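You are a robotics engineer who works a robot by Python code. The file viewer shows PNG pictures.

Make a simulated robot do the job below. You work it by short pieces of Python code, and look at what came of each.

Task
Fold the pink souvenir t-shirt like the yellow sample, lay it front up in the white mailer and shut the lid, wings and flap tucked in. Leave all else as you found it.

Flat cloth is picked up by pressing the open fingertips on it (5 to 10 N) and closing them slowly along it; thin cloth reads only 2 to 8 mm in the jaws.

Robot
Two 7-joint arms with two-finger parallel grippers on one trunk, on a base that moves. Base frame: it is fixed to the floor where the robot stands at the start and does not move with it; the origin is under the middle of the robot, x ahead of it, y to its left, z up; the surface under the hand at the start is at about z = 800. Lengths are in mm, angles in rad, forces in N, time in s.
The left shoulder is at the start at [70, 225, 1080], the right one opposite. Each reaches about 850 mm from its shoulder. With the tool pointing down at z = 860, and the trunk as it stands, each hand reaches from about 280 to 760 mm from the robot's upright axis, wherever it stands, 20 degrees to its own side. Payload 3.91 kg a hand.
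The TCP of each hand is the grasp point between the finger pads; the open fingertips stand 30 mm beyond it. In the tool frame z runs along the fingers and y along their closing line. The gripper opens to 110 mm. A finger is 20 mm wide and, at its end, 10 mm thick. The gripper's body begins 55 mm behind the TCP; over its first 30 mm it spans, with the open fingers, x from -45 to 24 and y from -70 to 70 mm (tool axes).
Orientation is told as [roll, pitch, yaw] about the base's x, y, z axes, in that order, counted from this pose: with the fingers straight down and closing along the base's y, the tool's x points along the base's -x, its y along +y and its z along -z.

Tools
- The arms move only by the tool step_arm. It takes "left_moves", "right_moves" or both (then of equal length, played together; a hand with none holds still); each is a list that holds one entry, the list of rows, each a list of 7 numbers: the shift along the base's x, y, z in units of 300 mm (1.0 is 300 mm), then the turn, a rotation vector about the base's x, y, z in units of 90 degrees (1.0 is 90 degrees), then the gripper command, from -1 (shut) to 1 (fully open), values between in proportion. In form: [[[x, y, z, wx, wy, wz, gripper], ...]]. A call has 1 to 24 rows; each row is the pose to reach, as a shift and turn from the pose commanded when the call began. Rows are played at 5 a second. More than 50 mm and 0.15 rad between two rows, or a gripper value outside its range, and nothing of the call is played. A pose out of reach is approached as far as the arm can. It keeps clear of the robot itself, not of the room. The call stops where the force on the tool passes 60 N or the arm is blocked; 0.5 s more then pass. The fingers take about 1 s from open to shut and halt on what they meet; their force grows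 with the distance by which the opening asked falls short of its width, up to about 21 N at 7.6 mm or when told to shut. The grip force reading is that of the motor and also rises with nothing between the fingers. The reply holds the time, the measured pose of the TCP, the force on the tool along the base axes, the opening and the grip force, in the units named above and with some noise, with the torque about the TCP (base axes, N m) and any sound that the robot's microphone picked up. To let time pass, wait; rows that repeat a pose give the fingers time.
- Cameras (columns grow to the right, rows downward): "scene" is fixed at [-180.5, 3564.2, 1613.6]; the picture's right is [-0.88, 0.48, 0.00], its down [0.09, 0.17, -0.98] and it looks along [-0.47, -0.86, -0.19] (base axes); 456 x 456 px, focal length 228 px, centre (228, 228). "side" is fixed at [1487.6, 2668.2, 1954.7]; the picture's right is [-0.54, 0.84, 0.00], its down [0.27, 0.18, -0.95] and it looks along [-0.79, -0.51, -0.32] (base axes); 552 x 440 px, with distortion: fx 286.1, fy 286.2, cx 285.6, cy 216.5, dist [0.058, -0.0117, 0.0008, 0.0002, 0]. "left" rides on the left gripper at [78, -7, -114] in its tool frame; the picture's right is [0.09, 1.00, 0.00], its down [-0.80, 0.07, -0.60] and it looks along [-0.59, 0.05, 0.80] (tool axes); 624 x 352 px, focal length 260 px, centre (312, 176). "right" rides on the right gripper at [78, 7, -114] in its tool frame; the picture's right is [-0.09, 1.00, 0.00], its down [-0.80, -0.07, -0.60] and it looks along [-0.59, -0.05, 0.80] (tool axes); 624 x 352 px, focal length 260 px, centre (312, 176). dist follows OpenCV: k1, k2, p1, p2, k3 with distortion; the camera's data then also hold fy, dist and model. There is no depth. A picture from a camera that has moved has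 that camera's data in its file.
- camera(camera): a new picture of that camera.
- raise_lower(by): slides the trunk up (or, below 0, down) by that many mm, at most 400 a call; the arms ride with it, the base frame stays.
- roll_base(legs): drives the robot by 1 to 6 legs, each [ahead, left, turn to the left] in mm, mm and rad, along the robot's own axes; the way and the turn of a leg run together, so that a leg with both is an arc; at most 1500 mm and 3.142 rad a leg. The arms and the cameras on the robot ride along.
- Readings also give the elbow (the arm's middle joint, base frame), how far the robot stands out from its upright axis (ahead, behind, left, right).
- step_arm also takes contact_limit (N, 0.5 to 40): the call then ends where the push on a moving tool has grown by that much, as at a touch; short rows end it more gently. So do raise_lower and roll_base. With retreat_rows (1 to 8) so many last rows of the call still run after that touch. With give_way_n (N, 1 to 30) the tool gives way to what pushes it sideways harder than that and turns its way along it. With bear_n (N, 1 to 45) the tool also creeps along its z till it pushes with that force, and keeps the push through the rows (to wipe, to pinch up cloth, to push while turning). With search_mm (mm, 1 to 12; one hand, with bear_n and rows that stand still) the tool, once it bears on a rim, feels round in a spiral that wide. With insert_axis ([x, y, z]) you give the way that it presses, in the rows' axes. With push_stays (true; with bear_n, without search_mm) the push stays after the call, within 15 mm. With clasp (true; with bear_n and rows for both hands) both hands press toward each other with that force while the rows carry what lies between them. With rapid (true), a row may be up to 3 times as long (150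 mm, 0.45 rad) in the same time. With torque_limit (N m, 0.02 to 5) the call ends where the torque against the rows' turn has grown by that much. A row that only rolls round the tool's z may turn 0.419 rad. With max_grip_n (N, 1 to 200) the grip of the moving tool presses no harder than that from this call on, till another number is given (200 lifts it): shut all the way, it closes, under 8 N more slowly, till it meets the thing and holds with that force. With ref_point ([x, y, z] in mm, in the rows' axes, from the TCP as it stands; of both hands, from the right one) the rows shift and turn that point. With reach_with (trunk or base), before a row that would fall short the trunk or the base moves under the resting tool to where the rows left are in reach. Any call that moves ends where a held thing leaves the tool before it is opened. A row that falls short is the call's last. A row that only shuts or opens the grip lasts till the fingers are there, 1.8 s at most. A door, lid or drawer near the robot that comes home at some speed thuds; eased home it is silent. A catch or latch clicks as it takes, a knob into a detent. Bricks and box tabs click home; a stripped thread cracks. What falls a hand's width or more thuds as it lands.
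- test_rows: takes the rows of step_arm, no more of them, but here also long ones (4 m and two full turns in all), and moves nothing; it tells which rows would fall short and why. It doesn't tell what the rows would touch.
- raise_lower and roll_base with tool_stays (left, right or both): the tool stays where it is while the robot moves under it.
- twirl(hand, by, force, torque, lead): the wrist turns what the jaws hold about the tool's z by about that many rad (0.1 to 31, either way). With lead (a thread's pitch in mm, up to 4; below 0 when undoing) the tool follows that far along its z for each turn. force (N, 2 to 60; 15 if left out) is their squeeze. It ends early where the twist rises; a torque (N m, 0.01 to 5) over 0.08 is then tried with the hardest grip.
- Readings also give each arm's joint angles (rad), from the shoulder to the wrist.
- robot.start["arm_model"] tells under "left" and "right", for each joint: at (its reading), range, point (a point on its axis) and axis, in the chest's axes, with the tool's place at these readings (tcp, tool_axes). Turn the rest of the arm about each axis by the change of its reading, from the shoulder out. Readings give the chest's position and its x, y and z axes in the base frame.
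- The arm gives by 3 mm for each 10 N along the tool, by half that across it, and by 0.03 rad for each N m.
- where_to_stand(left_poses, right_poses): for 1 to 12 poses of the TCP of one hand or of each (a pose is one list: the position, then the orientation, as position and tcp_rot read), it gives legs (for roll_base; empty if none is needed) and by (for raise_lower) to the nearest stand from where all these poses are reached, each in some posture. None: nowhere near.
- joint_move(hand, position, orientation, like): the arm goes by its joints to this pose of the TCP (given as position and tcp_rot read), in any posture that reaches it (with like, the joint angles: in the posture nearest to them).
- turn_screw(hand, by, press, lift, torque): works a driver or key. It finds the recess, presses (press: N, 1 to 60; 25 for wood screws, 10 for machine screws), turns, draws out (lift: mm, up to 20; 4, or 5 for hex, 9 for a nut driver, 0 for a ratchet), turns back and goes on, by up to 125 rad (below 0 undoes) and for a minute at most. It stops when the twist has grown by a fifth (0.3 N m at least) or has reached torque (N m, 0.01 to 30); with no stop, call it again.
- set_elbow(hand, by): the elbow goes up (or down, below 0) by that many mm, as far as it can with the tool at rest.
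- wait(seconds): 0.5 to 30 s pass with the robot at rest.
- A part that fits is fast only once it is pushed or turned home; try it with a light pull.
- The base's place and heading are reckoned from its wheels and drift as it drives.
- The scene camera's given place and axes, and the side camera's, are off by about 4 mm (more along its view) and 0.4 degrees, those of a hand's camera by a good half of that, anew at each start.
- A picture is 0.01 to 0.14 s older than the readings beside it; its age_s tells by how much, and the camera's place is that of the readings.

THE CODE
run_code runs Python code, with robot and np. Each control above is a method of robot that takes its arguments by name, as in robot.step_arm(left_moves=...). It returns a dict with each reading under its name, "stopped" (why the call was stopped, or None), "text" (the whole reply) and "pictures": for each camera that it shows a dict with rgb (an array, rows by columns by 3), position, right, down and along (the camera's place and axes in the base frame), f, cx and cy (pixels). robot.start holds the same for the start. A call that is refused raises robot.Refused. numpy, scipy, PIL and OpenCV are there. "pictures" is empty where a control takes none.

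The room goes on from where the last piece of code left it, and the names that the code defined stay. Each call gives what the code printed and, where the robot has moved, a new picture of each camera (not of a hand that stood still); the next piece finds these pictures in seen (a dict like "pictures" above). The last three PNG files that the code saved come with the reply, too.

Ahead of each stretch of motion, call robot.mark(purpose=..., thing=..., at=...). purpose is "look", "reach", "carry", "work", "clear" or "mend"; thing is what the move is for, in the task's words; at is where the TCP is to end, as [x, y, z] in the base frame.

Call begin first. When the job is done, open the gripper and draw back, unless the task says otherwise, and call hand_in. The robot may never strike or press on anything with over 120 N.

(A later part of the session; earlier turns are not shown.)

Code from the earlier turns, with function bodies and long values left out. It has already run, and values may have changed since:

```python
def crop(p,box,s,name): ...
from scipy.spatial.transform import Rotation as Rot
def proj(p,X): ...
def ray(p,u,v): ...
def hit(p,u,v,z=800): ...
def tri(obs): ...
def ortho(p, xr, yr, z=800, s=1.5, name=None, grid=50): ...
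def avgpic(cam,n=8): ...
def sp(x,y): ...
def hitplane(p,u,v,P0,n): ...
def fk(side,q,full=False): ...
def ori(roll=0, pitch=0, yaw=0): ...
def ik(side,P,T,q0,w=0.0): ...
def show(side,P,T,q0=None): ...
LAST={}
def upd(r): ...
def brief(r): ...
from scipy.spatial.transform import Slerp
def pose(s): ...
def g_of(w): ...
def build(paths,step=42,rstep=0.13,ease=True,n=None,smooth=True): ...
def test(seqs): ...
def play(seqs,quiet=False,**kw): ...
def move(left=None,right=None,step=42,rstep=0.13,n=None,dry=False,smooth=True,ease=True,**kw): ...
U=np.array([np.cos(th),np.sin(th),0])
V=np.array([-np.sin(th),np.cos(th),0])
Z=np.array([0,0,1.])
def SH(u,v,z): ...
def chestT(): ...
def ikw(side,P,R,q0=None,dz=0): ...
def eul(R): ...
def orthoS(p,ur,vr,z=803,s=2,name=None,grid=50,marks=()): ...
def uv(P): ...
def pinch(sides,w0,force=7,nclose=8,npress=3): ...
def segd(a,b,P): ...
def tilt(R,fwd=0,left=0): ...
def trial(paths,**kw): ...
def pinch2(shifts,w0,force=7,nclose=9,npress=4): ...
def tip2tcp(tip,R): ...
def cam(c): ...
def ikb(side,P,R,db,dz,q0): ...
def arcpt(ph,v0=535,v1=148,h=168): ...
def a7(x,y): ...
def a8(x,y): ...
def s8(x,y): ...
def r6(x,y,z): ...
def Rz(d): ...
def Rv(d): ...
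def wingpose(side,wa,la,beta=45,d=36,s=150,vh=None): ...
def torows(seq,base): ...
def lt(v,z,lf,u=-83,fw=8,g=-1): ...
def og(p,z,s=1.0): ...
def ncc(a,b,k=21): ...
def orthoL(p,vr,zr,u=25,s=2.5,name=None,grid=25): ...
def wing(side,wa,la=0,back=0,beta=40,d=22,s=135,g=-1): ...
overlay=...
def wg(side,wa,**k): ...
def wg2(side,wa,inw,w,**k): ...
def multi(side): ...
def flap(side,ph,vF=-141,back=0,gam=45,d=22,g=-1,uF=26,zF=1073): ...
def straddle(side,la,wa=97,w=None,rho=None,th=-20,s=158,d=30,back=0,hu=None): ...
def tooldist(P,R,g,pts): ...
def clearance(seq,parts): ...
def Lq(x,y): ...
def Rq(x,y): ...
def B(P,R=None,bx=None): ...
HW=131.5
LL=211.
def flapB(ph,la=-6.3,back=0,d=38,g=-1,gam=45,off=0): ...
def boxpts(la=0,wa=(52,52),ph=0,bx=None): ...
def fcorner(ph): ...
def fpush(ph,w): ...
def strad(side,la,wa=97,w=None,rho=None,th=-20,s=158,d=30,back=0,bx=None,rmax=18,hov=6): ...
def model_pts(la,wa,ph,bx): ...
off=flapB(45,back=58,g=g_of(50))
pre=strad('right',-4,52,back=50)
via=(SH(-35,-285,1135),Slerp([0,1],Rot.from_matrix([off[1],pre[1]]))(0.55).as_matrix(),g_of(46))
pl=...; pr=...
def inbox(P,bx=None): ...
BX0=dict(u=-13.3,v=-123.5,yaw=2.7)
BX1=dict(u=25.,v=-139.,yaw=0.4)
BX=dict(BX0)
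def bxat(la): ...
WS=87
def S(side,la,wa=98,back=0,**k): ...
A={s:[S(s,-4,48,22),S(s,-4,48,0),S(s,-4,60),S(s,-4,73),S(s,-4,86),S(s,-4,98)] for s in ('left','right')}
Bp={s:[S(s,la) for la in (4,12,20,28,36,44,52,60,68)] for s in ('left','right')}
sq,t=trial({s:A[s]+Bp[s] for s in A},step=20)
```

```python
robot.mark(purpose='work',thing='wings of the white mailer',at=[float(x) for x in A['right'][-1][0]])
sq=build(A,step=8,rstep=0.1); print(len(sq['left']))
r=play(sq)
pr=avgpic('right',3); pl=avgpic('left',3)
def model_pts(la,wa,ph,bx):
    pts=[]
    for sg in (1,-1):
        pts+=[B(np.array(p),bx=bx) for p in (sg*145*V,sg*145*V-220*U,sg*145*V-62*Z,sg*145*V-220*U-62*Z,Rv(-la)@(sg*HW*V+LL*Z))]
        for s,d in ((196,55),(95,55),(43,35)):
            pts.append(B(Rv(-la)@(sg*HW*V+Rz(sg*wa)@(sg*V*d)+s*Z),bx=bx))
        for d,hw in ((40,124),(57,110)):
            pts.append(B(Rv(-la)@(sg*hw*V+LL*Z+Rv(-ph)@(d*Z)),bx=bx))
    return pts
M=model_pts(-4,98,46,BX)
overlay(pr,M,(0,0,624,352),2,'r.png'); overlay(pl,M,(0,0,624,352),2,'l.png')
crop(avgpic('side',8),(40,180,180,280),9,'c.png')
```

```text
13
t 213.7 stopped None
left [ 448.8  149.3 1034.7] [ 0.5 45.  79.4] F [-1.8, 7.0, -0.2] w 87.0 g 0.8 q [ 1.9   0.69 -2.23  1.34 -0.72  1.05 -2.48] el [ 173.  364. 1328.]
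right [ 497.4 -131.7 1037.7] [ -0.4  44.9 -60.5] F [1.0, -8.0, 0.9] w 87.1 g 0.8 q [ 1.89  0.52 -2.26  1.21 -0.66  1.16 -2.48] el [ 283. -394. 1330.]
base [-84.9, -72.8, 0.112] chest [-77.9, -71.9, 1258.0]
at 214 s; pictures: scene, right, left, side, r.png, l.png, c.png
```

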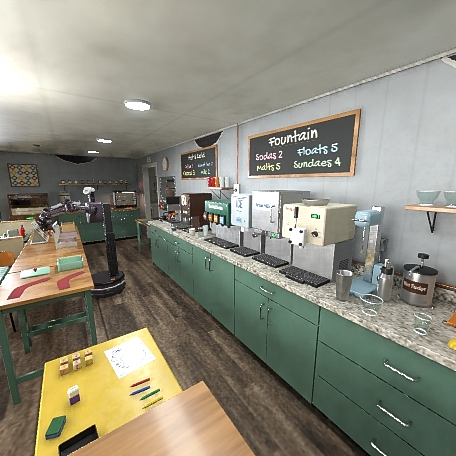

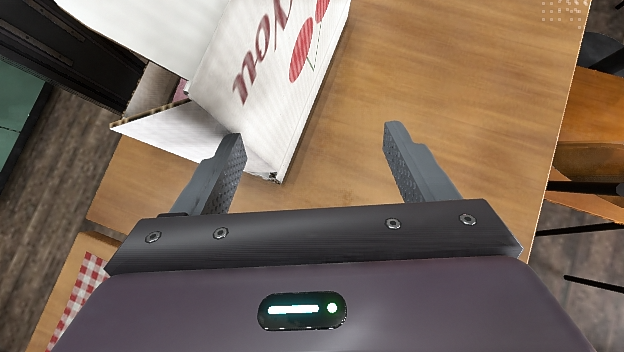

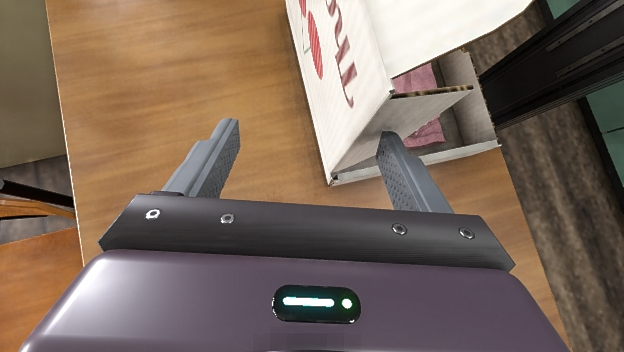

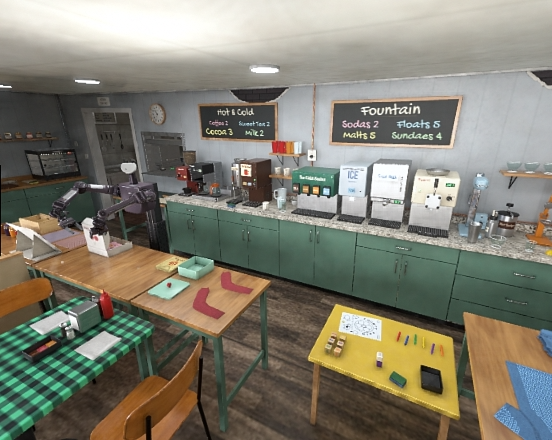

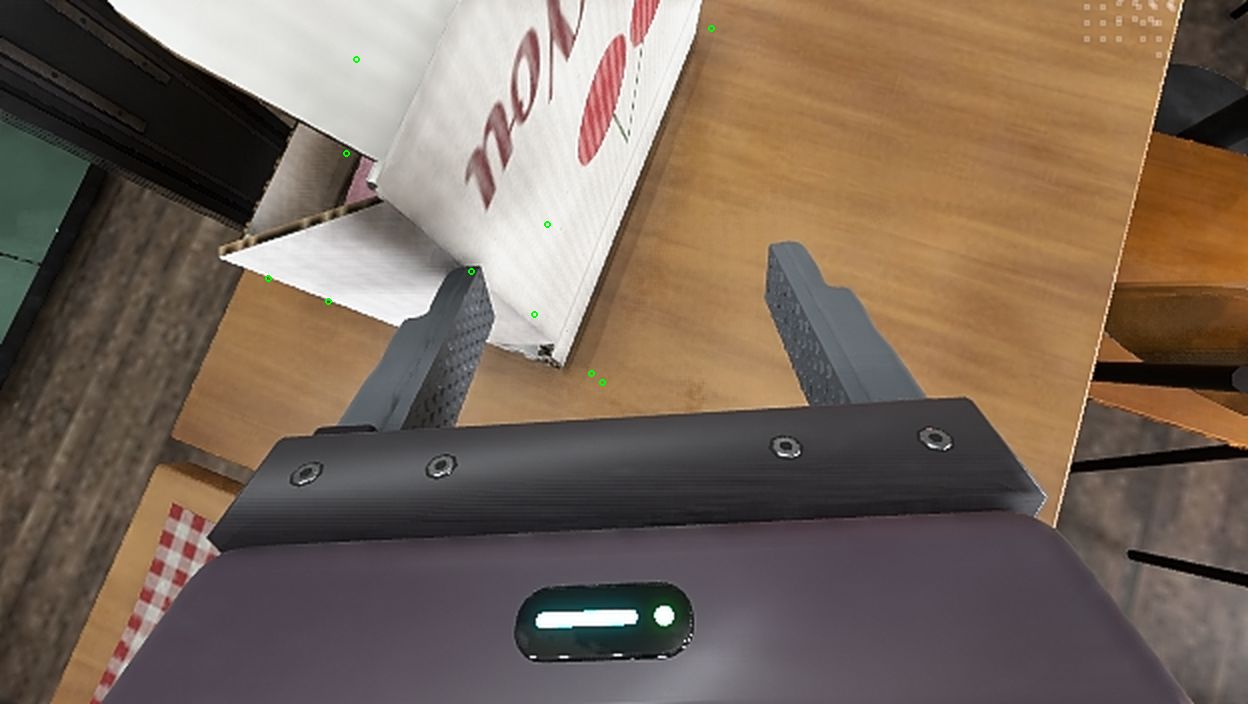

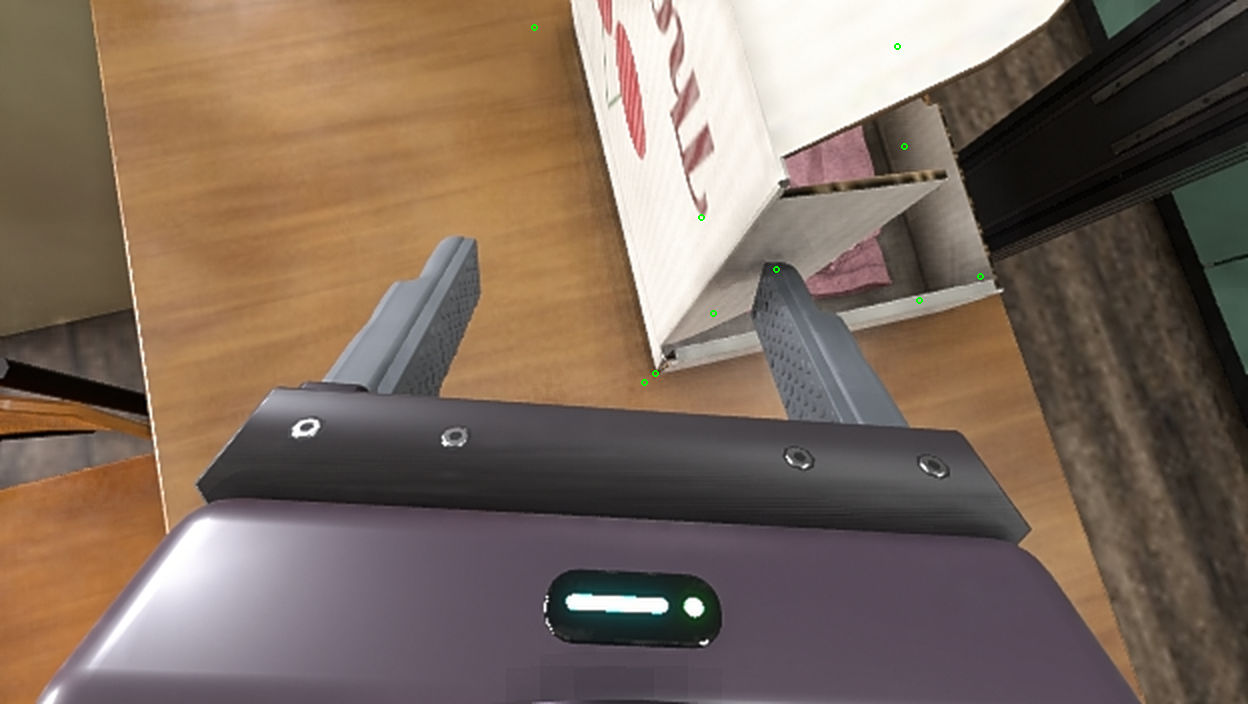

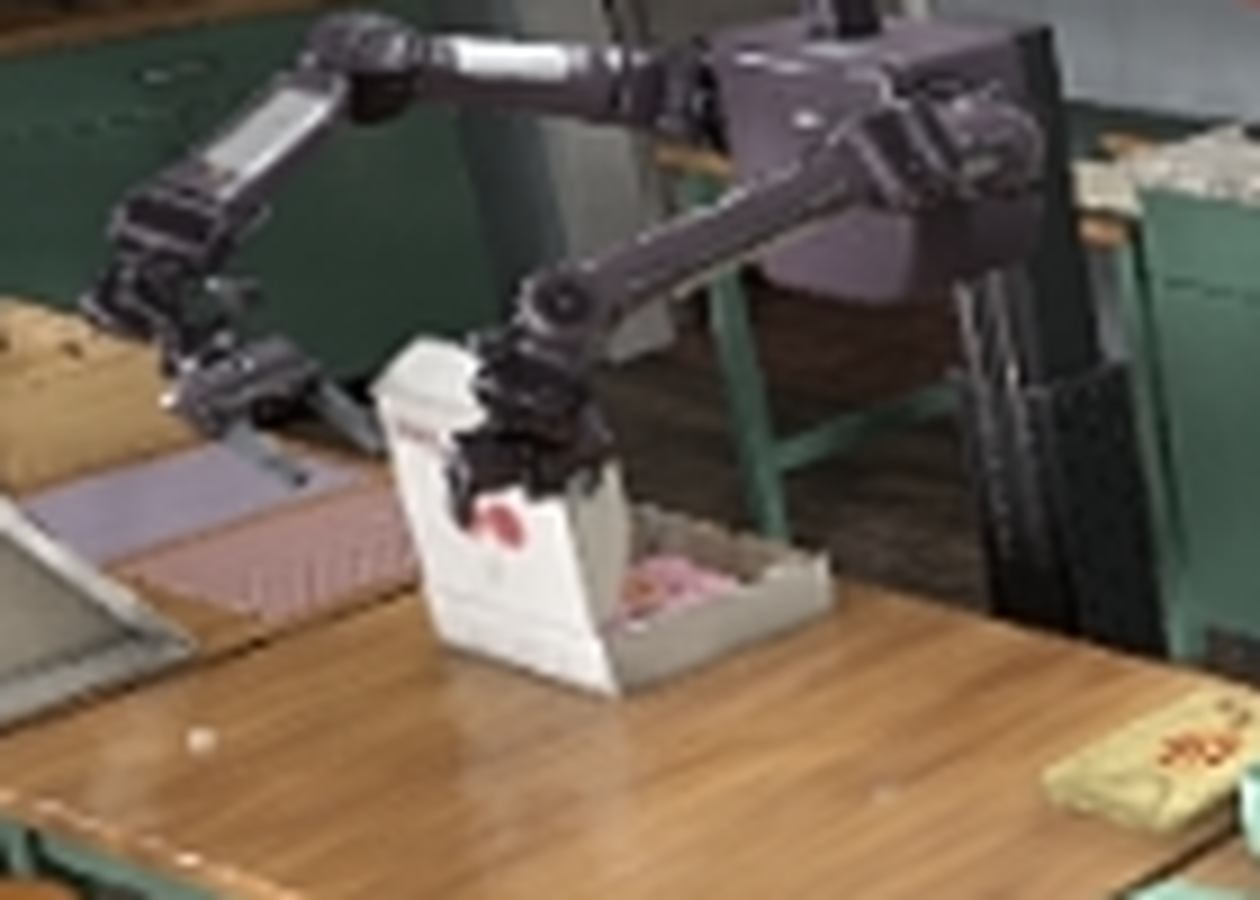

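```python
crop(pr,(80,40,340,220),5,'r.png'); crop(pl,(290,40,530,220),5,'l.png')
for n,(a,b,z) in dict(lidc=(372,182,1075),wtop=(380,198,1066),wout=(221,252,1058),hinge=(545,350,864),bot=(560,367,800),far=(700,25,800)).items():
    print('R',n,uv(hit(pr,a/2,b/2,z)))
for n,(a,b,z) in dict(lidc=(784,184,1075),wtop=(786,190,1066),wout=(946,176,1058),hinge=(670,355,864),fr=(1001,291,864),bot=(660,372,800),far=(572,15,800)).items():
    print('L',n,uv(hit(pl,a/2,b/2,z)))
def ccorner(side):
    P,R=pose(side); w=LAST[side+'_width']; x,y,z=R.T; c=y*np.sign(y@U)
    return P+30*z+10*x-c*w/2
for s in ('left','right'): print(s,uv(ccorner(s)))
```

```text
R lidc [ -29.3 -257.7 1075. ]
R wtop [ -32.7 -258.  1066. ]
R wout [ -70.6 -280.7 1058. ]
R hinge [ -38.1 -264.2  864. ]
R bot [ -39.9 -267.9  800. ]
R far [-29.5  22.2 800. ]
L lidc [ -21.9    6.3 1075. ]
L wtop [ -26.6    4.2 1066. ]
L wout [ -70.     6.2 1058. ]
L hinge [-31.2  13.  864. ]
L fr [-248.4   23.4  864. ]
L bot [-33.1  16.8 800. ]
L far [ -37.5 -273.1  800. ]
left [ -39.8    6.5 1020.8]
right [ -25.9 -255.6 1023.7]
at 214 s; pictures: r.png, l.png
```

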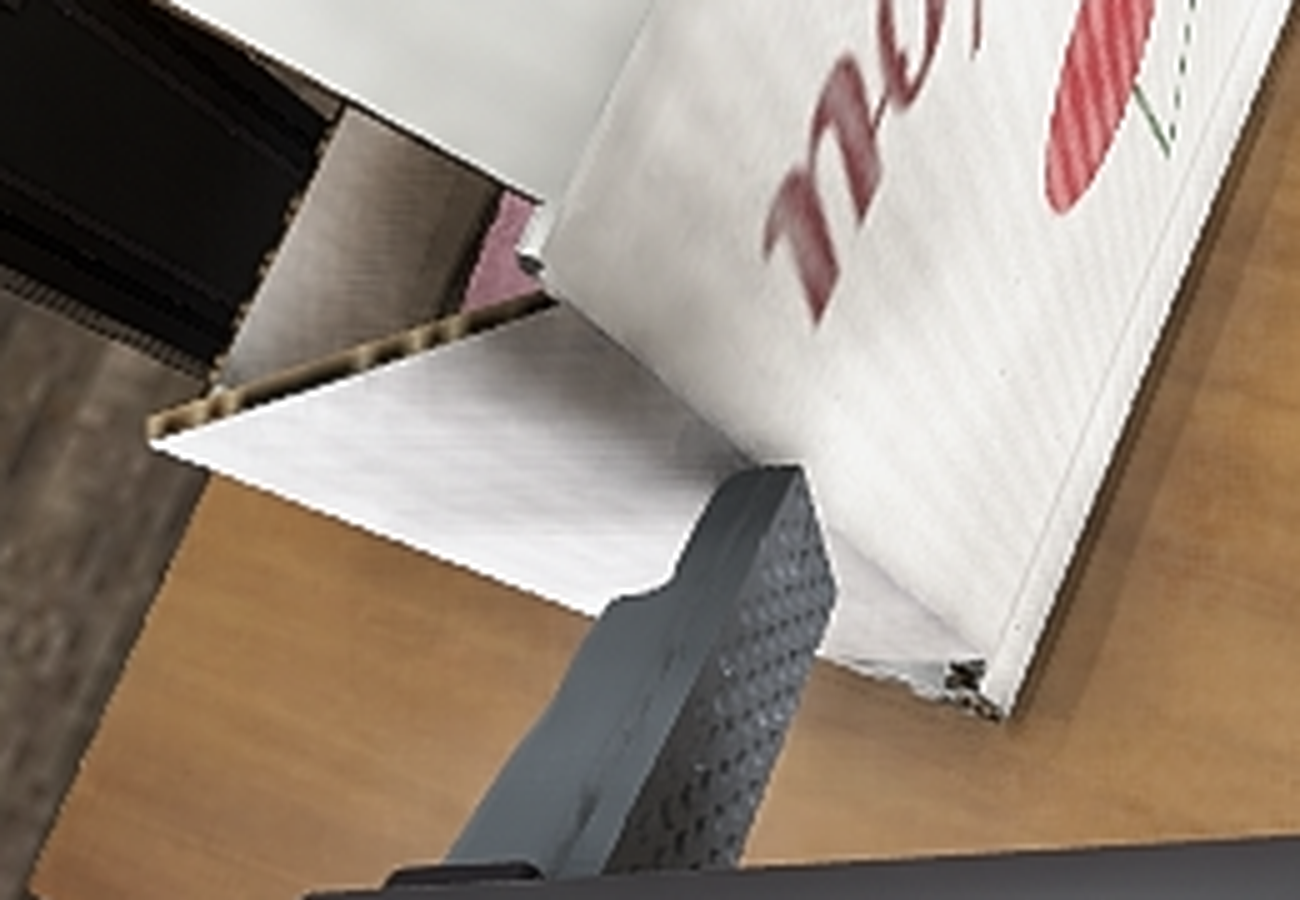

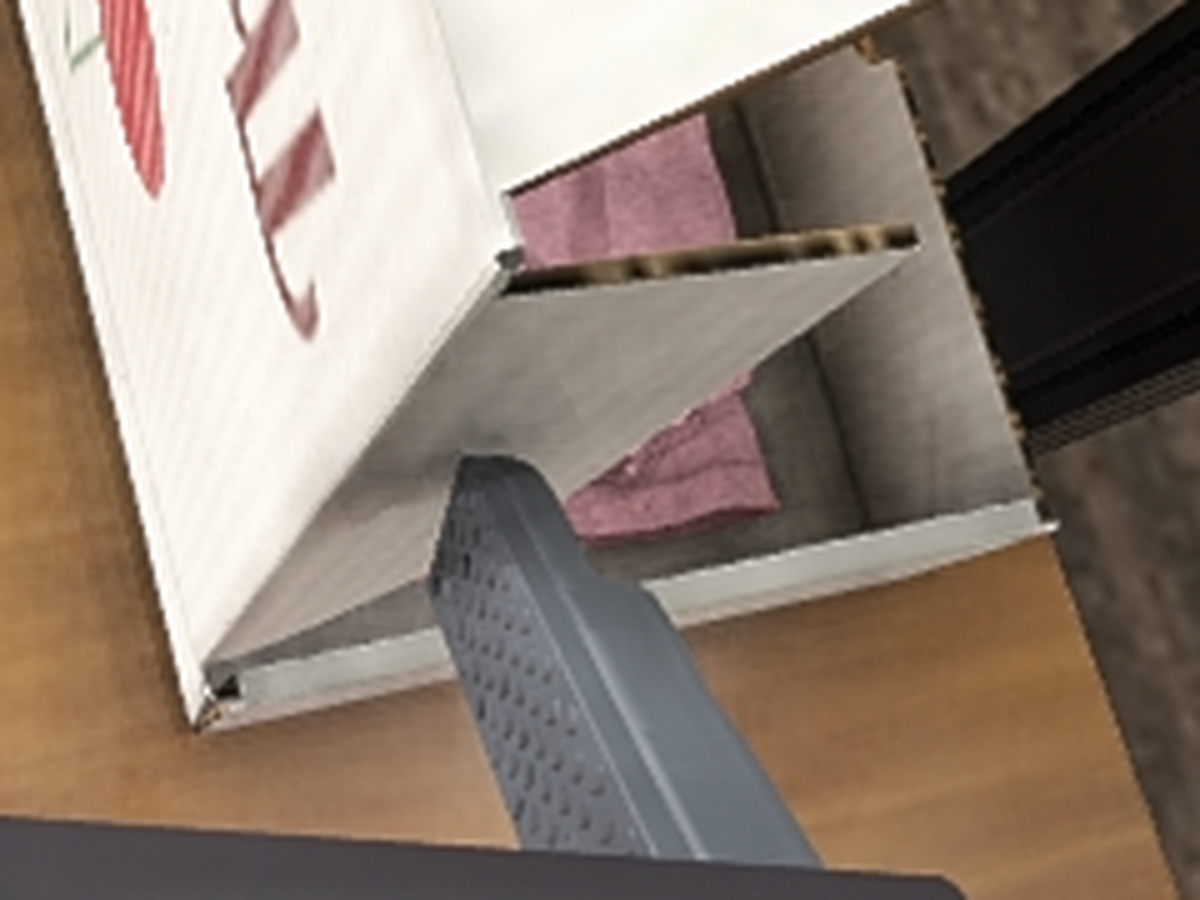

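```python
BX=dict(u=-35.,v=-125.,yaw=-1.7)
def edgeR(side,beta=41,gam=17,rho=45):
    sg=1 if side=='left' else -1; i=-sg*V; b,g,r=np.radians([beta,gam,rho])
    z=np.sin(b)*(-np.cos(g)*U+np.sin(g)*i)-np.cos(b)*Z
    c0=np.cos(b)*(np.cos(g)*U-np.sin(g)*i)-np.sin(b)*Z; m=np.sin(g)*U+np.cos(g)*i
    c=np.cos(r)*c0+np.sin(r)*m; x=np.cos(r)*m-np.sin(r)*c0
    return np.stack([x,np.cross(z,x),z],1),c
def edge(side,la,wa,w=98,out=0,s=178,over=14,bx=None,off=np.zeros(3),**k):
    """pad-side long edge of the front finger against the wing's free edge; rear finger behind the lid"""
    sg=1 if side=='left' else -1; R,c=edgeR(side,**k); x,y,z=R.T
    C=sg*HW*V+Rz(sg*wa)@(sg*V*55+1.5*U)+Z*s+out*sg*V
    P=C+(over-30)*z+c*w/2-10*x
    P,R=B(Rv(-la)@P,Rv(-la)@R,bx); return (P+off,R,g_of(w))
def boxpts(la=0,wa=(52,52),ph=0,bx=None):
    P={}; ss=np.arange(0,212,4.); vv=np.arange(-HW,HW+1,4.)
    def W(a,l=la): return (B(np.zeros(3),bx=bx)+(Rz((bx or BX)['yaw'])@Rv(-l)@(a[:,0:1]*U+a[:,1:2]*V+a[:,2:3]*Z).T).T)
    P['lid']=W(np.array([[1.5,v,s] for v in vv for s in ss]))
    P['flap']=W(np.array([[-d*np.sin(np.radians(ph)),v,LL+d*np.cos(np.radians(ph))] for v in vv[1:-1] for d in np.arange(0,58,3.)]))
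    for k,sg in enumerate((1,-1)):
        a=np.radians(wa[k]); pts=[]
        for s in np.arange(0,206,2.):
            dm=np.interp(s,[4,12,23,43,95,196,205],[0,14,24,35,55,55,0])
            pts+=[[-d*np.sin(a),sg*HW+sg*d*np.cos(a),s] for d in np.r_[np.arange(0,dm,3.),dm]]
        P['wing'+'LR'[k]]=W(np.array(pts))
    P['walls']=W(np.array([[u,v,1] for u in np.arange(-219,1,3.) for v in (145,140,136,-136,-140,-145)]+[[-218,v,1] for v in np.arange(-145,146,3.)]),0)
    return P
for kw in (dict(),dict(beta=45,gam=17,rho=45),dict(beta=38,gam=20,rho=40),dict(beta=41,gam=17,rho=35)):
  print(kw)
  for s in ('left','right'):
    R,c=edgeR(s,**kw); P,Rr,g=edge(s,0,97,**kw); print(s,'keeper',[inbox(P+30*Rr[:,2]+(Rz(BX['yaw'])@c)*49+a*Rr[:,0]) for a in (10,-10)])
    q=np.array(LAST[s+'_joint angles'])
    for la,wa,bx in ((-3,49,BX),(-3,97,BX),(20,97,BX),(45,97,BX1),(65,97,BX1)):
        e=edge(s,la,wa,bx=bx,**kw); q,er,m,pts=ikw(s,e[0],e[1],q)
        print('  ',la,wa,np.round(q,2),round(er,1),round(m,2),{k:v for k,v in clearance([e],boxpts(la,(wa,wa),46,bx)).items() if k!='wing'+('R' if s=='left' else 'L')})
```

```text
{}
left keeper [array([  6.7,  72.6, 122. ]), array([ 12.8,  89.3, 112.7])]
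   -3 49 [ 1.93  0.16 -2.57  1.05 -1.29  1.35 -3.  ] 36.3 0.0 {'lid': 'f20@0 b36@0', 'flap': 'f53@0 b39@0', 'wingL': 'f1@0 b37@0', 'walls': 'f113@0 b185@0'}
   -3 97 [ 1.92  0.06 -2.57  1.02 -1.32  1.42 -3.  ] 24.5 0.0 {'lid': 'f6@0 b13@0', 'flap': 'f14@0 b10@0', 'wingL': 'f1@0 b16@0', 'walls': 'f121@0 b176@0'}
   20 97 [ 2.06  0.49 -2.26  1.67 -1.05  0.77 -2.55] 0.0 0.3 {'lid': 'f6@0 b13@0', 'flap': 'f14@0 b10@0', 'wingL': 'f1@0 b16@0', 'walls': 'f119@0 b176@0'}
   45 97 [ 1.85  0.72 -2.    1.99 -1.05  0.07 -2.45] 0.0 0.42 {'lid': 'f6@0 b13@0', 'flap': 'f14@0 b10@0', 'wingL': 'f1@0 b16@0', 'walls': 'f68@0 b151@0'}
   65 97 [ 1.47  0.89 -1.83  2.22 -0.97 -0.61 -2.58] 0.0 0.29 {'lid': 'f6@0 b13@0', 'flap': 'f14@0 b10@0', 'wingL': 'f1@0 b16@0', 'walls': 'f8@0 b78@0'}
right keeper [array([  6.7, -72.6, 122. ]), array([ 12.8, -89.3, 112.7])]
   -3 49 [ 1.91  0.09 -2.57  1.01 -1.31  1.42 -2.97] 25.8 0.0 {'lid': 'f20@0 b34@0', 'flap': 'f50@0 b37@0', 'wingR': 'f1@0 b37@0', 'walls': 'f113@0 b185@0'}
   -3 97 [ 1.93  0.03 -2.57  1.05 -1.12  1.48 -2.74] 14.9 0.0 {'lid': 'f6@0 b12@0', 'flap': 'f11@0 b9@0', 'wingR': 'f1@0 b16@0', 'walls': 'f121@0 b176@0'}
   20 97 [ 2.03  0.45 -2.19  1.68 -1.03  0.74 -2.41] 0.0 0.37 {'lid': 'f6@0 b12@0', 'flap': 'f11@0 b9@0', 'wingR': 'f1@0 b16@0', 'walls': 'f119@0 b176@0'}
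   45 97 [ 1.86  0.71 -2.01  1.97 -1.05  0.08 -2.47] 0.0 0.42 {'lid': 'f6@0 b12@0', 'flap': 'f11@0 b9@0', 'wingR': 'f1@0 b16@0', 'walls': 'f68@0 b151@0'}
   65 97 [ 1.47  0.89 -1.84  2.21 -0.96 -0.6  -2.61] 0.0 0.3 {'lid': 'f6@0 b12@0', 'flap': 'f11@0 b9@0', 'wingR': 'f1@0 b16@0', 'walls': 'f8@0 b78@0'}
{'beta': 45, 'gam': 17, 'rho': 45}
left keeper [array([  2.9,  71.4, 119.1]), array([  8.3,  87.9, 109.1])]
   -3 49 [ 1.92  0.17 -2.57  1.05 -1.29  1.38 -3.  ] 44.5 0.0 {'lid': 'f16@0 b37@0', 'flap': 'f54@0 b41@0', 'wingL': 'f1@0 b38@0', 'walls': 'f108@0 b176@0'}
   -3 97 [ 1.91  0.08 -2.57  1.05 -1.25  1.45 -2.93] 32.3 0.0 {'lid': 'f2@0 b11@0', 'flap': 'f15@0 b11@0', 'wingL': 'f1@0 b14@0', 'walls': 'f117@0 b167@0'}
   20 97 [ 2.05  0.45 -2.31  1.62 -1.03  0.86 -2.58] 0.0 0.26 {'lid': 'f2@0 b11@0', 'flap': 'f15@0 b11@0', 'wingL': 'f1@0 b14@0', 'walls': 'f115@0 b167@0'}
   45 97 [ 1.85  0.7  -2.02  1.93 -1.04  0.16 -2.48] 0.0 0.42 {'lid': 'f2@0 b11@0', 'flap': 'f15@0 b11@0', 'wingL': 'f1@0 b14@0', 'walls': 'f68@0 b151@0'}
   65 97 [ 1.5   0.88 -1.84  2.18 -0.98 -0.5  -2.59] 0.0 0.33 {'lid': 'f2@0 b11@0', 'flap': 'f15@0 b11@0', 'wingL': 'f1@0 b14@0', 'walls': 'f8@0 b81@0'}
right keeper [array([  2.9, -71.4, 119.1]), array([  8.3, -87.9, 109.1])]
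   -3 49 [ 1.91  0.11 -2.57  1.04 -1.24  1.45 -2.9 ] 33.3 0.0 {'lid': 'f16@0 b35@0', 'flap': 'f51@0 b38@0', 'wingR': 'f1@0 b38@0', 'walls': 'f108@0 b176@0'}
   -3 97 [ 1.92  0.06 -2.57  1.07 -1.03  1.51 -2.66] 21.2 0.0 {'lid': 'f2@0 b11@0', 'flap': 'f12@0 b10@0', 'wingR': 'f1@0 b14@0', 'walls': 'f117@0 b167@0'}
   20 97 [ 2.01  0.42 -2.23  1.63 -1.02  0.83 -2.44] 0.0 0.34 {'lid': 'f2@0 b11@0', 'flap': 'f12@0 b10@0', 'wingR': 'f1@0 b14@0', 'walls': 'f115@0 b167@0'}
   45 97 [ 1.86  0.68 -2.03  1.91 -1.04  0.17 -2.5 ] 0.0 0.43 {'lid': 'f2@0 b11@0', 'flap': 'f12@0 b10@0', 'wingR': 'f1@0 b14@0', 'walls': 'f68@0 b151@0'}
   65 97 [ 1.51  0.87 -1.85  2.17 -0.97 -0.49 -2.62] 0.0 0.34 {'lid': 'f2@0 b11@0', 'flap': 'f12@0 b10@0', 'wingR': 'f1@0 b14@0', 'walls': 'f8@0 b81@0'}
{'beta': 38, 'gam': 20, 'rho': 40}
left keeper [array([ 14.3,  84.4, 120.7]), array([ 18.5, 102.2, 112.8])]
   -3 49 [ 1.91  0.15 -2.57  0.99 -1.4   1.34 -3.  ] 27.0 0.0 {'lid': 'f27@0 b40@0', 'flap': 'f54@0 b43@0', 'wingL': 'f1@0 b41@0', 'walls': 'f115@0 b192@0'}
   -3 97 [ 1.91  0.07 -2.57  1.   -1.36  1.41 -2.92] 16.1 0.0 {'lid': 'f13@0 b14@0', 'flap': 'f15@0 b10@0', 'wingL': 'f1@0 b18@0', 'walls': 'f117@0 b180@0'}
   20 97 [ 2.04  0.57 -2.21  1.72 -1.08  0.68 -2.43] 0.0 0.36 {'lid': 'f13@0 b14@0', 'flap': 'f15@0 b10@0', 'wingL': 'f1@0 b18@0', 'walls': 'f116@0 b180@0'}
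   45 97 [ 1.8   0.8  -1.95  2.03 -1.06 -0.02 -2.35] 0.0 0.41 {'lid': 'f13@0 b14@0', 'flap': 'f15@0 b10@0', 'wingL': 'f1@0 b18@0', 'walls': 'f68@0 b149@0'}
   65 97 [ 1.35  0.98 -1.74  2.26 -0.91 -0.69 -2.57] 0.0 0.26 {'lid': 'f13@0 b14@0', 'flap': 'f15@0 b10@0', 'wingL': 'f1@0 b18@0', 'walls': 'f8@0 b76@0'}
right keeper [array([ 14.3, -84.4, 120.7]), array([  18.5, -102.2,  112.8])]
   -3 49 [ 1.91  0.1  -2.57  0.98 -1.35  1.4  -2.89] 17.4 0.0 {'lid': 'f27@0 b38@0', 'flap': 'f51@0 b41@0', 'wingR': 'f1@0 b41@0', 'walls': 'f115@0 b192@0'}
   -3 97 [ 1.93  0.03 -2.57  1.03 -1.17  1.46 -2.67] 6.9 0.0 {'lid': 'f13@0 b14@0', 'flap': 'f12@0 b8@0', 'wingR': 'f1@0 b18@0', 'walls': 'f117@0 b180@0'}
   20 97 [ 2.01  0.53 -2.14  1.74 -1.06  0.65 -2.29] 0.0 0.41 {'lid': 'f13@0 b14@0', 'flap': 'f12@0 b8@0', 'wingR': 'f1@0 b18@0', 'walls': 'f116@0 b180@0'}
   45 97 [ 1.81  0.78 -1.95  2.02 -1.05 -0.   -2.37] 0.0 0.41 {'lid': 'f13@0 b14@0', 'flap': 'f12@0 b8@0', 'wingR': 'f1@0 b18@0', 'walls': 'f68@0 b149@0'}
   65 97 [ 1.36  0.97 -1.75  2.25 -0.9  -0.67 -2.6 ] 0.0 0.27 {'lid': 'f13@0 b14@0', 'flap': 'f12@0 b8@0', 'wingR': 'f1@0 b18@0', 'walls': 'f8@0 b76@0'}
{'beta': 41, 'gam': 17, 'rho': 35}
left keeper [array([ 10.8,  87.6, 114.8]), array([ 14.3, 105.8, 107.2])]
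   -3 49 [ 1.89  0.14 -2.57  0.98 -1.44  1.34 -3.  ] 36.2 0.0 {'lid': 'f24@0 b40@0', 'flap': 'f53@0 b43@0', 'wingL': 'f1@0 b40@0', 'walls': 'f107@0 b184@0'}
   -3 97 [ 1.9   0.07 -2.57  1.01 -1.37  1.41 -2.88] 25.4 0.0 {'lid': 'f9@0 b13@0', 'flap': 'f14@0 b10@0', 'wingL': 'f1@0 b16@0', 'walls': 'f109@0 b171@0'}
   20 97 [ 2.05  0.51 -2.25  1.66 -1.08  0.76 -2.41] 0.0 0.31 {'lid': 'f9@0 b13@0', 'flap': 'f14@0 b10@0', 'wingL': 'f1@0 b16@0', 'walls': 'f108@0 b171@0'}
   45 97 [ 1.83  0.75 -1.98  1.98 -1.07  0.06 -2.31] 0.0 0.4 {'lid': 'f9@0 b13@0', 'flap': 'f14@0 b10@0', 'wingL': 'f1@0 b16@0', 'walls': 'f68@0 b151@0'}
   65 97 [ 1.41  0.93 -1.77  2.22 -0.98 -0.61 -2.46] 0.0 0.3 {'lid': 'f9@0 b13@0', 'flap': 'f14@0 b10@0', 'wingL': 'f1@0 b16@0', 'walls': 'f8@0 b78@0'}
right keeper [array([ 10.8, -87.6, 114.8]), array([  14.3, -105.8,  107.2])]
   -3 49 [ 1.9   0.1  -2.57  0.99 -1.36  1.41 -2.85] 26.6 0.0 {'lid': 'f24@0 b38@0', 'flap': 'f50@0 b41@0', 'wingR': 'f1@0 b40@0', 'walls': 'f107@0 b184@0'}
   -3 97 [ 1.92  0.04 -2.57  1.04 -1.16  1.47 -2.62] 16.0 0.0 {'lid': 'f9@0 b12@0', 'flap': 'f11@0 b9@0', 'wingR': 'f1@0 b16@0', 'walls': 'f109@0 b171@0'}
   20 97 [ 2.01  0.47 -2.19  1.68 -1.06  0.73 -2.27] 0.0 0.38 {'lid': 'f9@0 b12@0', 'flap': 'f11@0 b9@0', 'wingR': 'f1@0 b16@0', 'walls': 'f108@0 b171@0'}
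   45 97 [ 1.84  0.73 -1.99  1.96 -1.06  0.07 -2.33] 0.0 0.4 {'lid': 'f9@0 b12@0', 'flap': 'f11@0 b9@0', 'wingR': 'f1@0 b16@0', 'walls': 'f68@0 b151@0'}
   65 97 [ 1.42  0.93 -1.77  2.21 -0.97 -0.6  -2.49] 0.0 0.31 {'lid': 'f9@0 b12@0', 'flap': 'f11@0 b9@0', 'wingR': 'f1@0 b16@0', 'walls': 'f8@0 b78@0'}
at 214 s; pictures: none, as the robot has not moved
```

```python
print(LAST['trunk travel left (down, up)'],LAST['stands out'])
for dz,kw in ((0,dict(beta=28,gam=20,rho=45,over=16,s=172)),(0,dict(beta=32,gam=20,rho=45,over=15,s=172)),(0,dict(beta=24,gam=20,rho=50,over=18,s=176)),(60,dict(beta=40,gam=18,rho=45)),(100,dict(beta=40,gam=18,rho=45))):
  print(dz,kw)
  for s in ('left','right'):
    q=np.array(LAST[s+'_joint angles'])
    for la,wa,bx,out in ((-3,49,BX,14),(-3,97,BX,0))+(((65,97,BX1,0),) if dz else ()):
        e=edge(s,la,wa,bx=bx,out=out,**kw); q,er,m,pts=ikw(s,e[0],e[1],q,dz)
        print('  ',s,la,wa,np.round(q,2),round(er,1),round(m,2),{k:v for k,v in clearance([e],boxpts(la,(wa,wa),46,bx)).items() if k!='wing'+('R' if s=='left' else 'L')})
```

```text
[-752.0, 188.0] [685.0, 265.0, 483.0, 441.0]
0 {'beta': 28, 'gam': 20, 'rho': 45, 'over': 16, 's': 172}
   left -3 49 [ 1.96  0.17 -2.57  1.04 -1.31  1.24 -3.  ] 6.8 0.0 {'lid': 'f33@0 b41@0', 'flap': 'f67@0 b44@0', 'wingL': 'f14@0 b41@0', 'walls': 'f124@0 b208@0'}
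   left -3 97 [ 2.02  0.1  -2.57  1.16 -1.07  1.28 -2.69] 0.0 0.0 {'lid': 'f18@0 b12@0', 'flap': 'f13@0 b0@0', 'wingL': 'f1@0 b16@0', 'walls': 'f127@0 b196@0'}
   right -3 49 [ 1.99  0.13 -2.57  1.1  -1.19  1.28 -2.81] 0.1 0.0 {'lid': 'f32@0 b39@0', 'flap': 'f64@0 b42@0', 'wingR': 'f14@0 b41@0', 'walls': 'f124@0 b208@0'}
   right -3 97 [ 2.05  0.1  -2.54  1.23 -0.89  1.26 -2.43] 0.0 0.03 {'lid': 'f18@0 b12@0', 'flap': 'f10@0 b-1@0', 'wingR': 'f1@0 b16@0', 'walls': 'f127@0 b196@0'}
0 {'beta': 32, 'gam': 20, 'rho': 45, 'over': 15, 's': 172}
   left -3 49 [ 1.95  0.18 -2.57  1.04 -1.31  1.27 -3.  ] 15.7 0.0 {'lid': 'f30@0 b44@0', 'flap': 'f68@0 b47@0', 'wingL': 'f14@0 b43@0', 'walls': 'f119@0 b202@0'}
   left -3 97 [ 1.92  0.04 -2.57  0.98 -1.37  1.36 -3.  ] 2.6 0.0 {'lid': 'f15@0 b11@0', 'flap': 'f14@0 b2@0', 'wingL': 'f1@0 b15@0', 'walls': 'f123@0 b189@0'}
   right -3 49 [ 1.92  0.1  -2.57  0.98 -1.37  1.34 -3.  ] 5.2 0.0 {'lid': 'f30@0 b41@0', 'flap': 'f65@0 b45@0', 'wingR': 'f14@0 b43@0', 'walls': 'f119@0 b202@0'}
   right -3 97 [ 2.01  0.07 -2.57  1.16 -0.92  1.36 -2.49] 0.0 0.0 {'lid': 'f15@0 b11@0', 'flap': 'f11@0 b1@0', 'wingR': 'f1@0 b15@0', 'walls': 'f123@0 b189@0'}
0 {'beta': 24, 'gam': 20, 'rho': 50, 'over': 18, 's': 176}
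   left -3 49 [ 2.01  0.18 -2.57  1.11 -1.24  1.2  -3.  ] 0.1 0.0 {'lid': 'f31@0 b37@0', 'flap': 'f61@0 b40@0', 'wingL': 'f14@0 b39@0', 'walls': 'f133@0 b217@0'}
   left -3 97 [ 2.1   0.14 -2.57  1.28 -0.92  1.2  -2.61] 0.0 0.0 {'lid': 'f17@0 b16@0', 'flap': 'f11@0 b-2@0', 'wingL': 'f1@0 b20@0', 'walls': 'f138@0 b207@0'}
   right -3 49 [ 2.07  0.18 -2.57  1.24 -1.01  1.19 -2.69] 0.0 0.0 {'lid': 'f31@0 b36@0', 'flap': 'f60@0 b37@0', 'wingR': 'f14@0 b39@0', 'walls': 'f133@0 b217@0'}
   right -3 97 [ 2.08  0.13 -2.48  1.29 -0.93  1.16 -2.51] 0.0 0.09 {'lid': 'f17@0 b16@0', 'flap': 'f8@0 b-3@0', 'wingR': 'f1@0 b20@0', 'walls': 'f138@0 b207@0'}
60 {'beta': 40, 'gam': 18, 'rho': 45}
   left -3 49 [ 1.8   0.17 -2.57  0.96 -1.24  1.28 -3.  ] 31.2 0.0 {'lid': 'f21@0 b47@0', 'flap': 'f67@0 b50@0', 'wingL': 'f14@0 b46@0', 'walls': 'f114@0 b190@0'}
   left -3 97 [ 1.76  0.04 -2.57  0.9  -1.3   1.37 -3.  ] 18.2 0.0 {'lid': 'f7@0 b13@0', 'flap': 'f14@0 b10@0', 'wingL': 'f1@0 b17@0', 'walls': 'f121@0 b178@0'}
   left 65 97 [ 1.35  0.88 -1.95  2.12 -0.69 -0.71 -2.78] 0.0 0.22 {'lid': 'f7@0 b13@0', 'flap': 'f14@0 b10@0', 'wingL': 'f1@0 b17@0', 'walls': 'f8@0 b77@0'}
   right -3 49 [ 1.76  0.09 -2.57  0.9  -1.3   1.35 -3.  ] 20.6 0.0 {'lid': 'f21@0 b44@0', 'flap': 'f64@0 b48@0', 'wingR': 'f14@0 b46@0', 'walls': 'f114@0 b190@0'}
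   right -3 97 [ 1.77 -0.   -2.57  0.92 -1.15  1.42 -2.79] 10.1 0.0 {'lid': 'f7@0 b13@0', 'flap': 'f11@0 b9@0', 'wingR': 'f1@0 b17@0', 'walls': 'f121@0 b178@0'}
   right 65 97 [ 1.43  0.85 -2.03  2.12 -0.66 -0.67 -2.78] 0.0 0.23 {'lid': 'f7@0 b13@0', 'flap': 'f11@0 b9@0', 'wingR': 'f1@0 b17@0', 'walls': 'f8@0 b77@0'}
100 {'beta': 40, 'gam': 18, 'rho': 45}
   left -3 49 [ 1.7   0.15 -2.57  0.88 -1.21  1.26 -3.  ] 30.3 0.0 {'lid': 'f21@0 b47@0', 'flap': 'f67@0 b50@0', 'wingL': 'f14@0 b46@0', 'walls': 'f114@0 b190@0'}
   left -3 97 [ 1.66  0.02 -2.57  0.82 -1.27  1.34 -3.  ] 18.3 0.0 {'lid': 'f7@0 b13@0', 'flap': 'f14@0 b10@0', 'wingL': 'f1@0 b17@0', 'walls': 'f121@0 b178@0'}
   left 65 97 [ 1.36  0.81 -2.1   2.03 -0.5  -0.71 -2.85] 0.0 0.15 {'lid': 'f7@0 b13@0', 'flap': 'f14@0 b10@0', 'wingL': 'f1@0 b17@0', 'walls': 'f8@0 b77@0'}
   right -3 49 [ 1.66  0.07 -2.57  0.81 -1.27  1.33 -3.  ] 20.3 0.0 {'lid': 'f21@0 b44@0', 'flap': 'f64@0 b48@0', 'wingR': 'f14@0 b46@0', 'walls': 'f114@0 b190@0'}
   right -3 97 [ 1.67 -0.02 -2.57  0.83 -1.13  1.38 -2.8 ] 10.7 0.0 {'lid': 'f7@0 b13@0', 'flap': 'f11@0 b9@0', 'wingR': 'f1@0 b17@0', 'walls': 'f121@0 b178@0'}
   right 65 97 [ 1.38  0.8  -2.11  2.03 -0.5  -0.68 -2.87] 0.0 0.14 {'lid': 'f7@0 b13@0', 'flap': 'f11@0 b9@0', 'wingR': 'f1@0 b17@0', 'walls': 'f8@0 b77@0'}
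at 214 s; pictures: none, as the robot has not moved
```

```python
import itertools
parts97=boxpts(-3,(97,97),46,BX); parts65=boxpts(65,(97,97),46,BX1)
qL=np.array(LAST['left_joint angles']); qR=np.array(LAST['right_joint angles'])
res=[]
for beta,gam,rho in itertools.product((24,28,32,36),(25,32,40),(15,25,35,45)):
    kw=dict(beta=beta,gam=gam,rho=rho,over=15,s=176)
    R,c=edgeR('left',**kw); x,y,z=R.T
    # width so that the keeper is 4 mm behind the lid
    n0=-54.8+15*(z@U)-10*(x@U)-10*abs(x@U); w=(1.5+4-n0)/(c@U)
    if w>108: continue
    inw=6.7-1.5+15*(z@-V)-10*(x@-V)+w*(c@-V)
    e=edge('left',-3,97,w=w,**kw); q,er,m,_=ikw('left',e[0],e[1],qL)
    e2=edge('left',65,97,w=w,bx=BX1,**kw); q2,er2,m2,_=ikw('left',e2[0],e2[1],np.array([1.47,0.89,-1.83,2.22,-0.97,-0.61,-2.58]))
    e=edge('right',-3,97,w=w,**kw)
    cf=tooldist(*e,parts97['flap']); cl=tooldist(*e,parts97['lid']); cw=tooldist(*e2,parts65['walls'])
    print(beta,gam,rho,'w%.0f in%.0f err%.0f m%.2f q4 %.2f| m65 %.2f | flap %.0f %.0f lid %.0f %.0f wall %.0f'%(w,inw,er,m,q[3],m2,*cf,*cl,cw[0]))
print()
for beta,gam,rho in itertools.product((15,20,24),(10,20,30),(25,40)):
    kw=dict(beta=beta,gam=gam,rho=rho,over=20,s=176)
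    e=edge('left',-3,49,w=95,out=10,**kw); q,er,m,_=ikw('left',e[0],e[1],qL); print(beta,gam,rho,'err%.0f m%.2f'%(er,m),q.round(2))
```

```text
Traceback (most recent call last):
  File "code90", line 7, in <module>
    R,c=edgeR('left',**kw); x,y,z=R.T
        ~~~~~^^^^^^^^^^^^^
TypeError: edgeR() got an unexpected keyword argument 'over'
at 214 s; pictures: none, as the robot has not moved
```

```python
for beta,gam,rho in itertools.product((24,28,32,36),(25,32,40),(15,25,35,45)):
    kw=dict(beta=beta,gam=gam,rho=rho,over=15,s=176)
    R,c=edgeR('left',beta,gam,rho); x,y,z=R.T
    n0=-54.8+15*(z@U)-10*(x@U)-10*abs(x@U); w=(1.5+4-n0)/(c@U)
    if w>108: continue
    inw=6.7-1.5+15*(z@-V)-10*(x@-V)+w*(c@-V)
    e=edge('left',-3,97,w=w,**kw); q,er,m,_=ikw('left',e[0],e[1],qL)
    e2=edge('left',65,97,w=w,bx=BX1,**kw); q2,er2,m2,_=ikw('left',e2[0],e2[1],np.array([1.47,0.89,-1.83,2.22,-0.97,-0.61,-2.58]))
    e=edge('right',-3,97,w=w,**kw)
    cf=tooldist(*e,parts97['flap']); cl=tooldist(*e,parts97['lid']); cw=tooldist(*e2,parts65['walls'])
    print(beta,gam,rho,'w%.0f in%.0f err%.0f m%.2f q4 %.2f| m65 %.2f | flap %.0f %.0f lid %.0f %.0f wall %.0f'%(w,inw,er,m,q[3],m2,*cf,*cl,cw[0]))
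print()
for beta,gam,rho in itertools.product((15,20,24),(10,20,30),(25,40)):
    kw=dict(beta=beta,gam=gam,rho=rho,over=20,s=176)
    e=edge('left',-3,49,w=95,out=10,**kw); q,er,m,_=ikw('left',e[0],e[1],qL); print(beta,gam,rho,'err%.0f m%.2f'%(er,m),q.round(2))
```

```text
24 25 15 w77 in-13 err0 m0.09 q4 1.32| m65 0.14 | flap 10 -3 lid 8 19 wall 2
24 25 25 w72 in0 err0 m0.09 q4 1.33| m65 0.14 | flap 11 -2 lid 5 19 wall 4
24 25 35 w72 in13 err0 m0.08 q4 1.33| m65 0.14 | flap 11 -1 lid 5 19 wall 6
24 25 45 w74 in26 err0 m0.06 q4 1.33| m65 0.15 | flap 11 -0 lid 4 19 wall 7
24 32 15 w81 in-21 err0 m0.15 q4 1.35| m65 0.14 | flap 11 -3 lid 16 20 wall 1
24 32 25 w74 in-7 err0 m0.15 q4 1.36| m65 0.06 | flap 14 -0 lid 7 20 wall 3
24 32 35 w70 in5 err0 m0.14 q4 1.36| m65 0.00 | flap 14 1 lid 4 20 wall 5
24 32 45 w71 in17 err0 m0.13 q4 1.36| m65 0.00 | flap 14 1 lid 5 20 wall 7
24 40 15 w88 in-32 err0 m0.21 q4 1.39| m65 0.15 | flap 13 -1 lid 26 24 wall 0
24 40 25 w78 in-17 err0 m0.21 q4 1.39| m65 0.01 | flap 16 2 lid 12 22 wall 1
24 40 35 w72 in-4 err0 m0.21 q4 1.40| m65 0.00 | flap 17 3 lid 6 22 wall 3
24 40 45 w68 in8 err0 m0.20 q4 1.40| m65 0.00 | flap 17 4 lid 4 22 wall 5
28 25 15 w80 in-12 err0 m0.02 q4 1.26| m65 0.16 | flap 11 -2 lid 8 17 wall 2
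28 25 25 w75 in2 err0 m0.02 q4 1.27| m65 0.16 | flap 12 -0 lid 4 17 wall 4
28 25 35 w74 in15 err0 m0.01 q4 1.28| m65 0.16 | flap 12 1 lid 4 17 wall 6
28 25 45 w77 in28 err0 m0.00 q4 1.28| m65 0.16 | flap 12 2 lid 4 17 wall 7
28 32 15 w84 in-20 err0 m0.09 q4 1.29| m65 0.16 | flap 13 -2 lid 15 18 wall 1
28 32 25 w77 in-6 err0 m0.09 q4 1.30| m65 0.16 | flap 15 2 lid 7 18 wall 2
28 32 35 w72 in7 err0 m0.09 q4 1.31| m65 0.09 | flap 15 4 lid 4 18 wall 4
28 32 45 w73 in19 err0 m0.07 q4 1.31| m65 0.00 | flap 15 4 lid 4 18 wall 6
28 40 15 w91 in-31 err0 m0.17 q4 1.33| m65 0.17 | flap 15 0 lid 26 22 wall -0
28 40 25 w81 in-15 err0 m0.17 q4 1.34| m65 0.16 | flap 18 4 lid 11 20 wall 1
28 40 35 w74 in-2 err0 m0.17 q4 1.34| m65 0.01 | flap 19 6 lid 6 20 wall 2
28 40 45 w70 in10 err0 m0.16 q4 1.35| m65 0.00 | flap 19 7 lid 4 20 wall 4
32 25 15 w84 in-11 err0 m0.00 q4 1.14| m65 0.19 | flap 13 -0 lid 8 15 wall 2
32 25 25 w78 in3 err0 m0.00 q4 1.16| m65 0.19 | flap 13 2 lid 5 15 wall 4
32 25 35 w77 in17 err0 m0.00 q4 1.16| m65 0.19 | flap 13 4 lid 4 15 wall 5
32 25 45 w80 in31 err0 m0.00 q4 1.16| m65 0.19 | flap 13 5 lid 4 15 wall 6
32 32 15 w88 in-19 err0 m0.02 q4 1.23| m65 0.19 | flap 15 0 lid 14 17 wall 1
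32 32 25 w81 in-4 err0 m0.03 q4 1.24| m65 0.18 | flap 17 4 lid 7 16 wall 1
32 32 35 w76 in9 err0 m0.02 q4 1.26| m65 0.18 | flap 17 6 lid 4 16 wall 3
32 32 45 w76 in22 err0 m0.01 q4 1.26| m65 0.08 | flap 17 7 lid 4 16 wall 5
32 40 15 w95 in-30 err0 m0.12 q4 1.27| m65 0.19 | flap 18 3 lid 25 21 wall -0
32 40 25 w84 in-13 err0 m0.13 q4 1.28| m65 0.18 | flap 20 6 lid 11 19 wall 1
32 40 35 w77 in0 err0 m0.13 q4 1.29| m65 0.12 | flap 21 9 lid 6 18 wall 1
32 40 45 w73 in12 err0 m0.12 q4 1.30| m65 0.00 | flap 21 10 lid 4 18 wall 3
36 25 15 w89 in-9 err5 m0.00 q4 0.99| m65 0.23 | flap 14 3 lid 8 13 wall 1
36 25 25 w83 in5 err5 m0.00 q4 1.00| m65 0.22 | flap 15 5 lid 4 13 wall 3
36 25 35 w81 in19 err5 m0.00 q4 1.01| m65 0.22 | flap 15 6 lid 4 13 wall 5
36 25 45 w84 in33 err5 m0.00 q4 1.01| m65 0.22 | flap 15 7 lid 4 13 wall 6
36 32 15 w93 in-18 err0 m0.00 q4 1.12| m65 0.22 | flap 17 4 lid 14 15 wall 1
36 32 25 w85 in-2 err0 m0.00 q4 1.15| m65 0.22 | flap 19 6 lid 6 14 wall 1
36 32 35 w79 in11 err0 m0.00 q4 1.17| m65 0.21 | flap 19 9 lid 4 14 wall 3
36 32 45 w79 in24 err0 m0.00 q4 1.17| m65 0.14 | flap 19 9 lid 4 14 wall 5
36 40 15 w100 in-28 err0 m0.07 q4 1.22| m65 0.23 | flap 20 7 lid 24 21 wall -0
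36 40 25 w88 in-11 err0 m0.07 q4 1.23| m65 0.22 | flap 23 8 lid 11 18 wall 1
36 40 35 w80 in3 err0 m0.07 q4 1.25| m65 0.20 | flap 23 12 lid 5 17 wall 1
36 40 45 w75 in15 err0 m0.07 q4 1.26| m65 0.06 | flap 23 13 lid 4 17 wall 2

15 10 25 err0 m0.03 [ 2.11  0.25 -2.53  1.31 -1.11  0.98 -2.55]
15 10 40 err0 m0.01 [ 2.14  0.22 -2.55  1.34 -1.04  1.   -2.73]
15 20 25 err0 m0.08 [ 2.1   0.32 -2.49  1.31 -1.14  0.95 -2.41]
15 20 40 err0 m0.06 [ 2.12  0.29 -2.51  1.33 -1.08  0.97 -2.61]
15 30 25 err0 m0.13 [ 2.09  0.4  -2.44  1.34 -1.16  0.9  -2.26]
15 30 40 err0 m0.11 [ 2.1   0.36 -2.45  1.34 -1.12  0.93 -2.48]
20 10 25 err0 m0.00 [ 2.05  0.19 -2.57  1.18 -1.2   1.1  -2.67]
20 10 40 err0 m0.00 [ 2.06  0.17 -2.57  1.21 -1.16  1.11 -2.87]
20 20 25 err0 m0.00 [ 2.07  0.25 -2.57  1.23 -1.13  1.09 -2.46]
20 20 40 err0 m0.00 [ 2.08  0.23 -2.57  1.24 -1.09  1.1  -2.67]
20 30 25 err0 m0.05 [ 2.07  0.34 -2.51  1.26 -1.13  1.04 -2.3 ]
20 30 40 err0 m0.04 [ 2.08  0.31 -2.53  1.27 -1.08  1.07 -2.5 ]
24 10 25 err0 m0.00 [ 1.95  0.12 -2.57  1.   -1.44  1.17 -2.92]
24 10 40 err3 m0.00 [ 2.    0.13 -2.57  1.11 -1.29  1.17 -3.  ]
24 20 25 err0 m0.00 [ 1.99  0.2  -2.57  1.1  -1.28  1.18 -2.63]
24 20 40 err0 m0.00 [ 2.01  0.19 -2.57  1.11 -1.24  1.19 -2.83]
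24 30 25 err0 m0.00 [ 2.04  0.3  -2.57  1.2  -1.13  1.15 -2.34]
24 30 40 err0 m0.00 [ 2.04  0.27 -2.57  1.2  -1.09  1.17 -2.56]
at 214 s; pictures: none, as the robot has not moved
```

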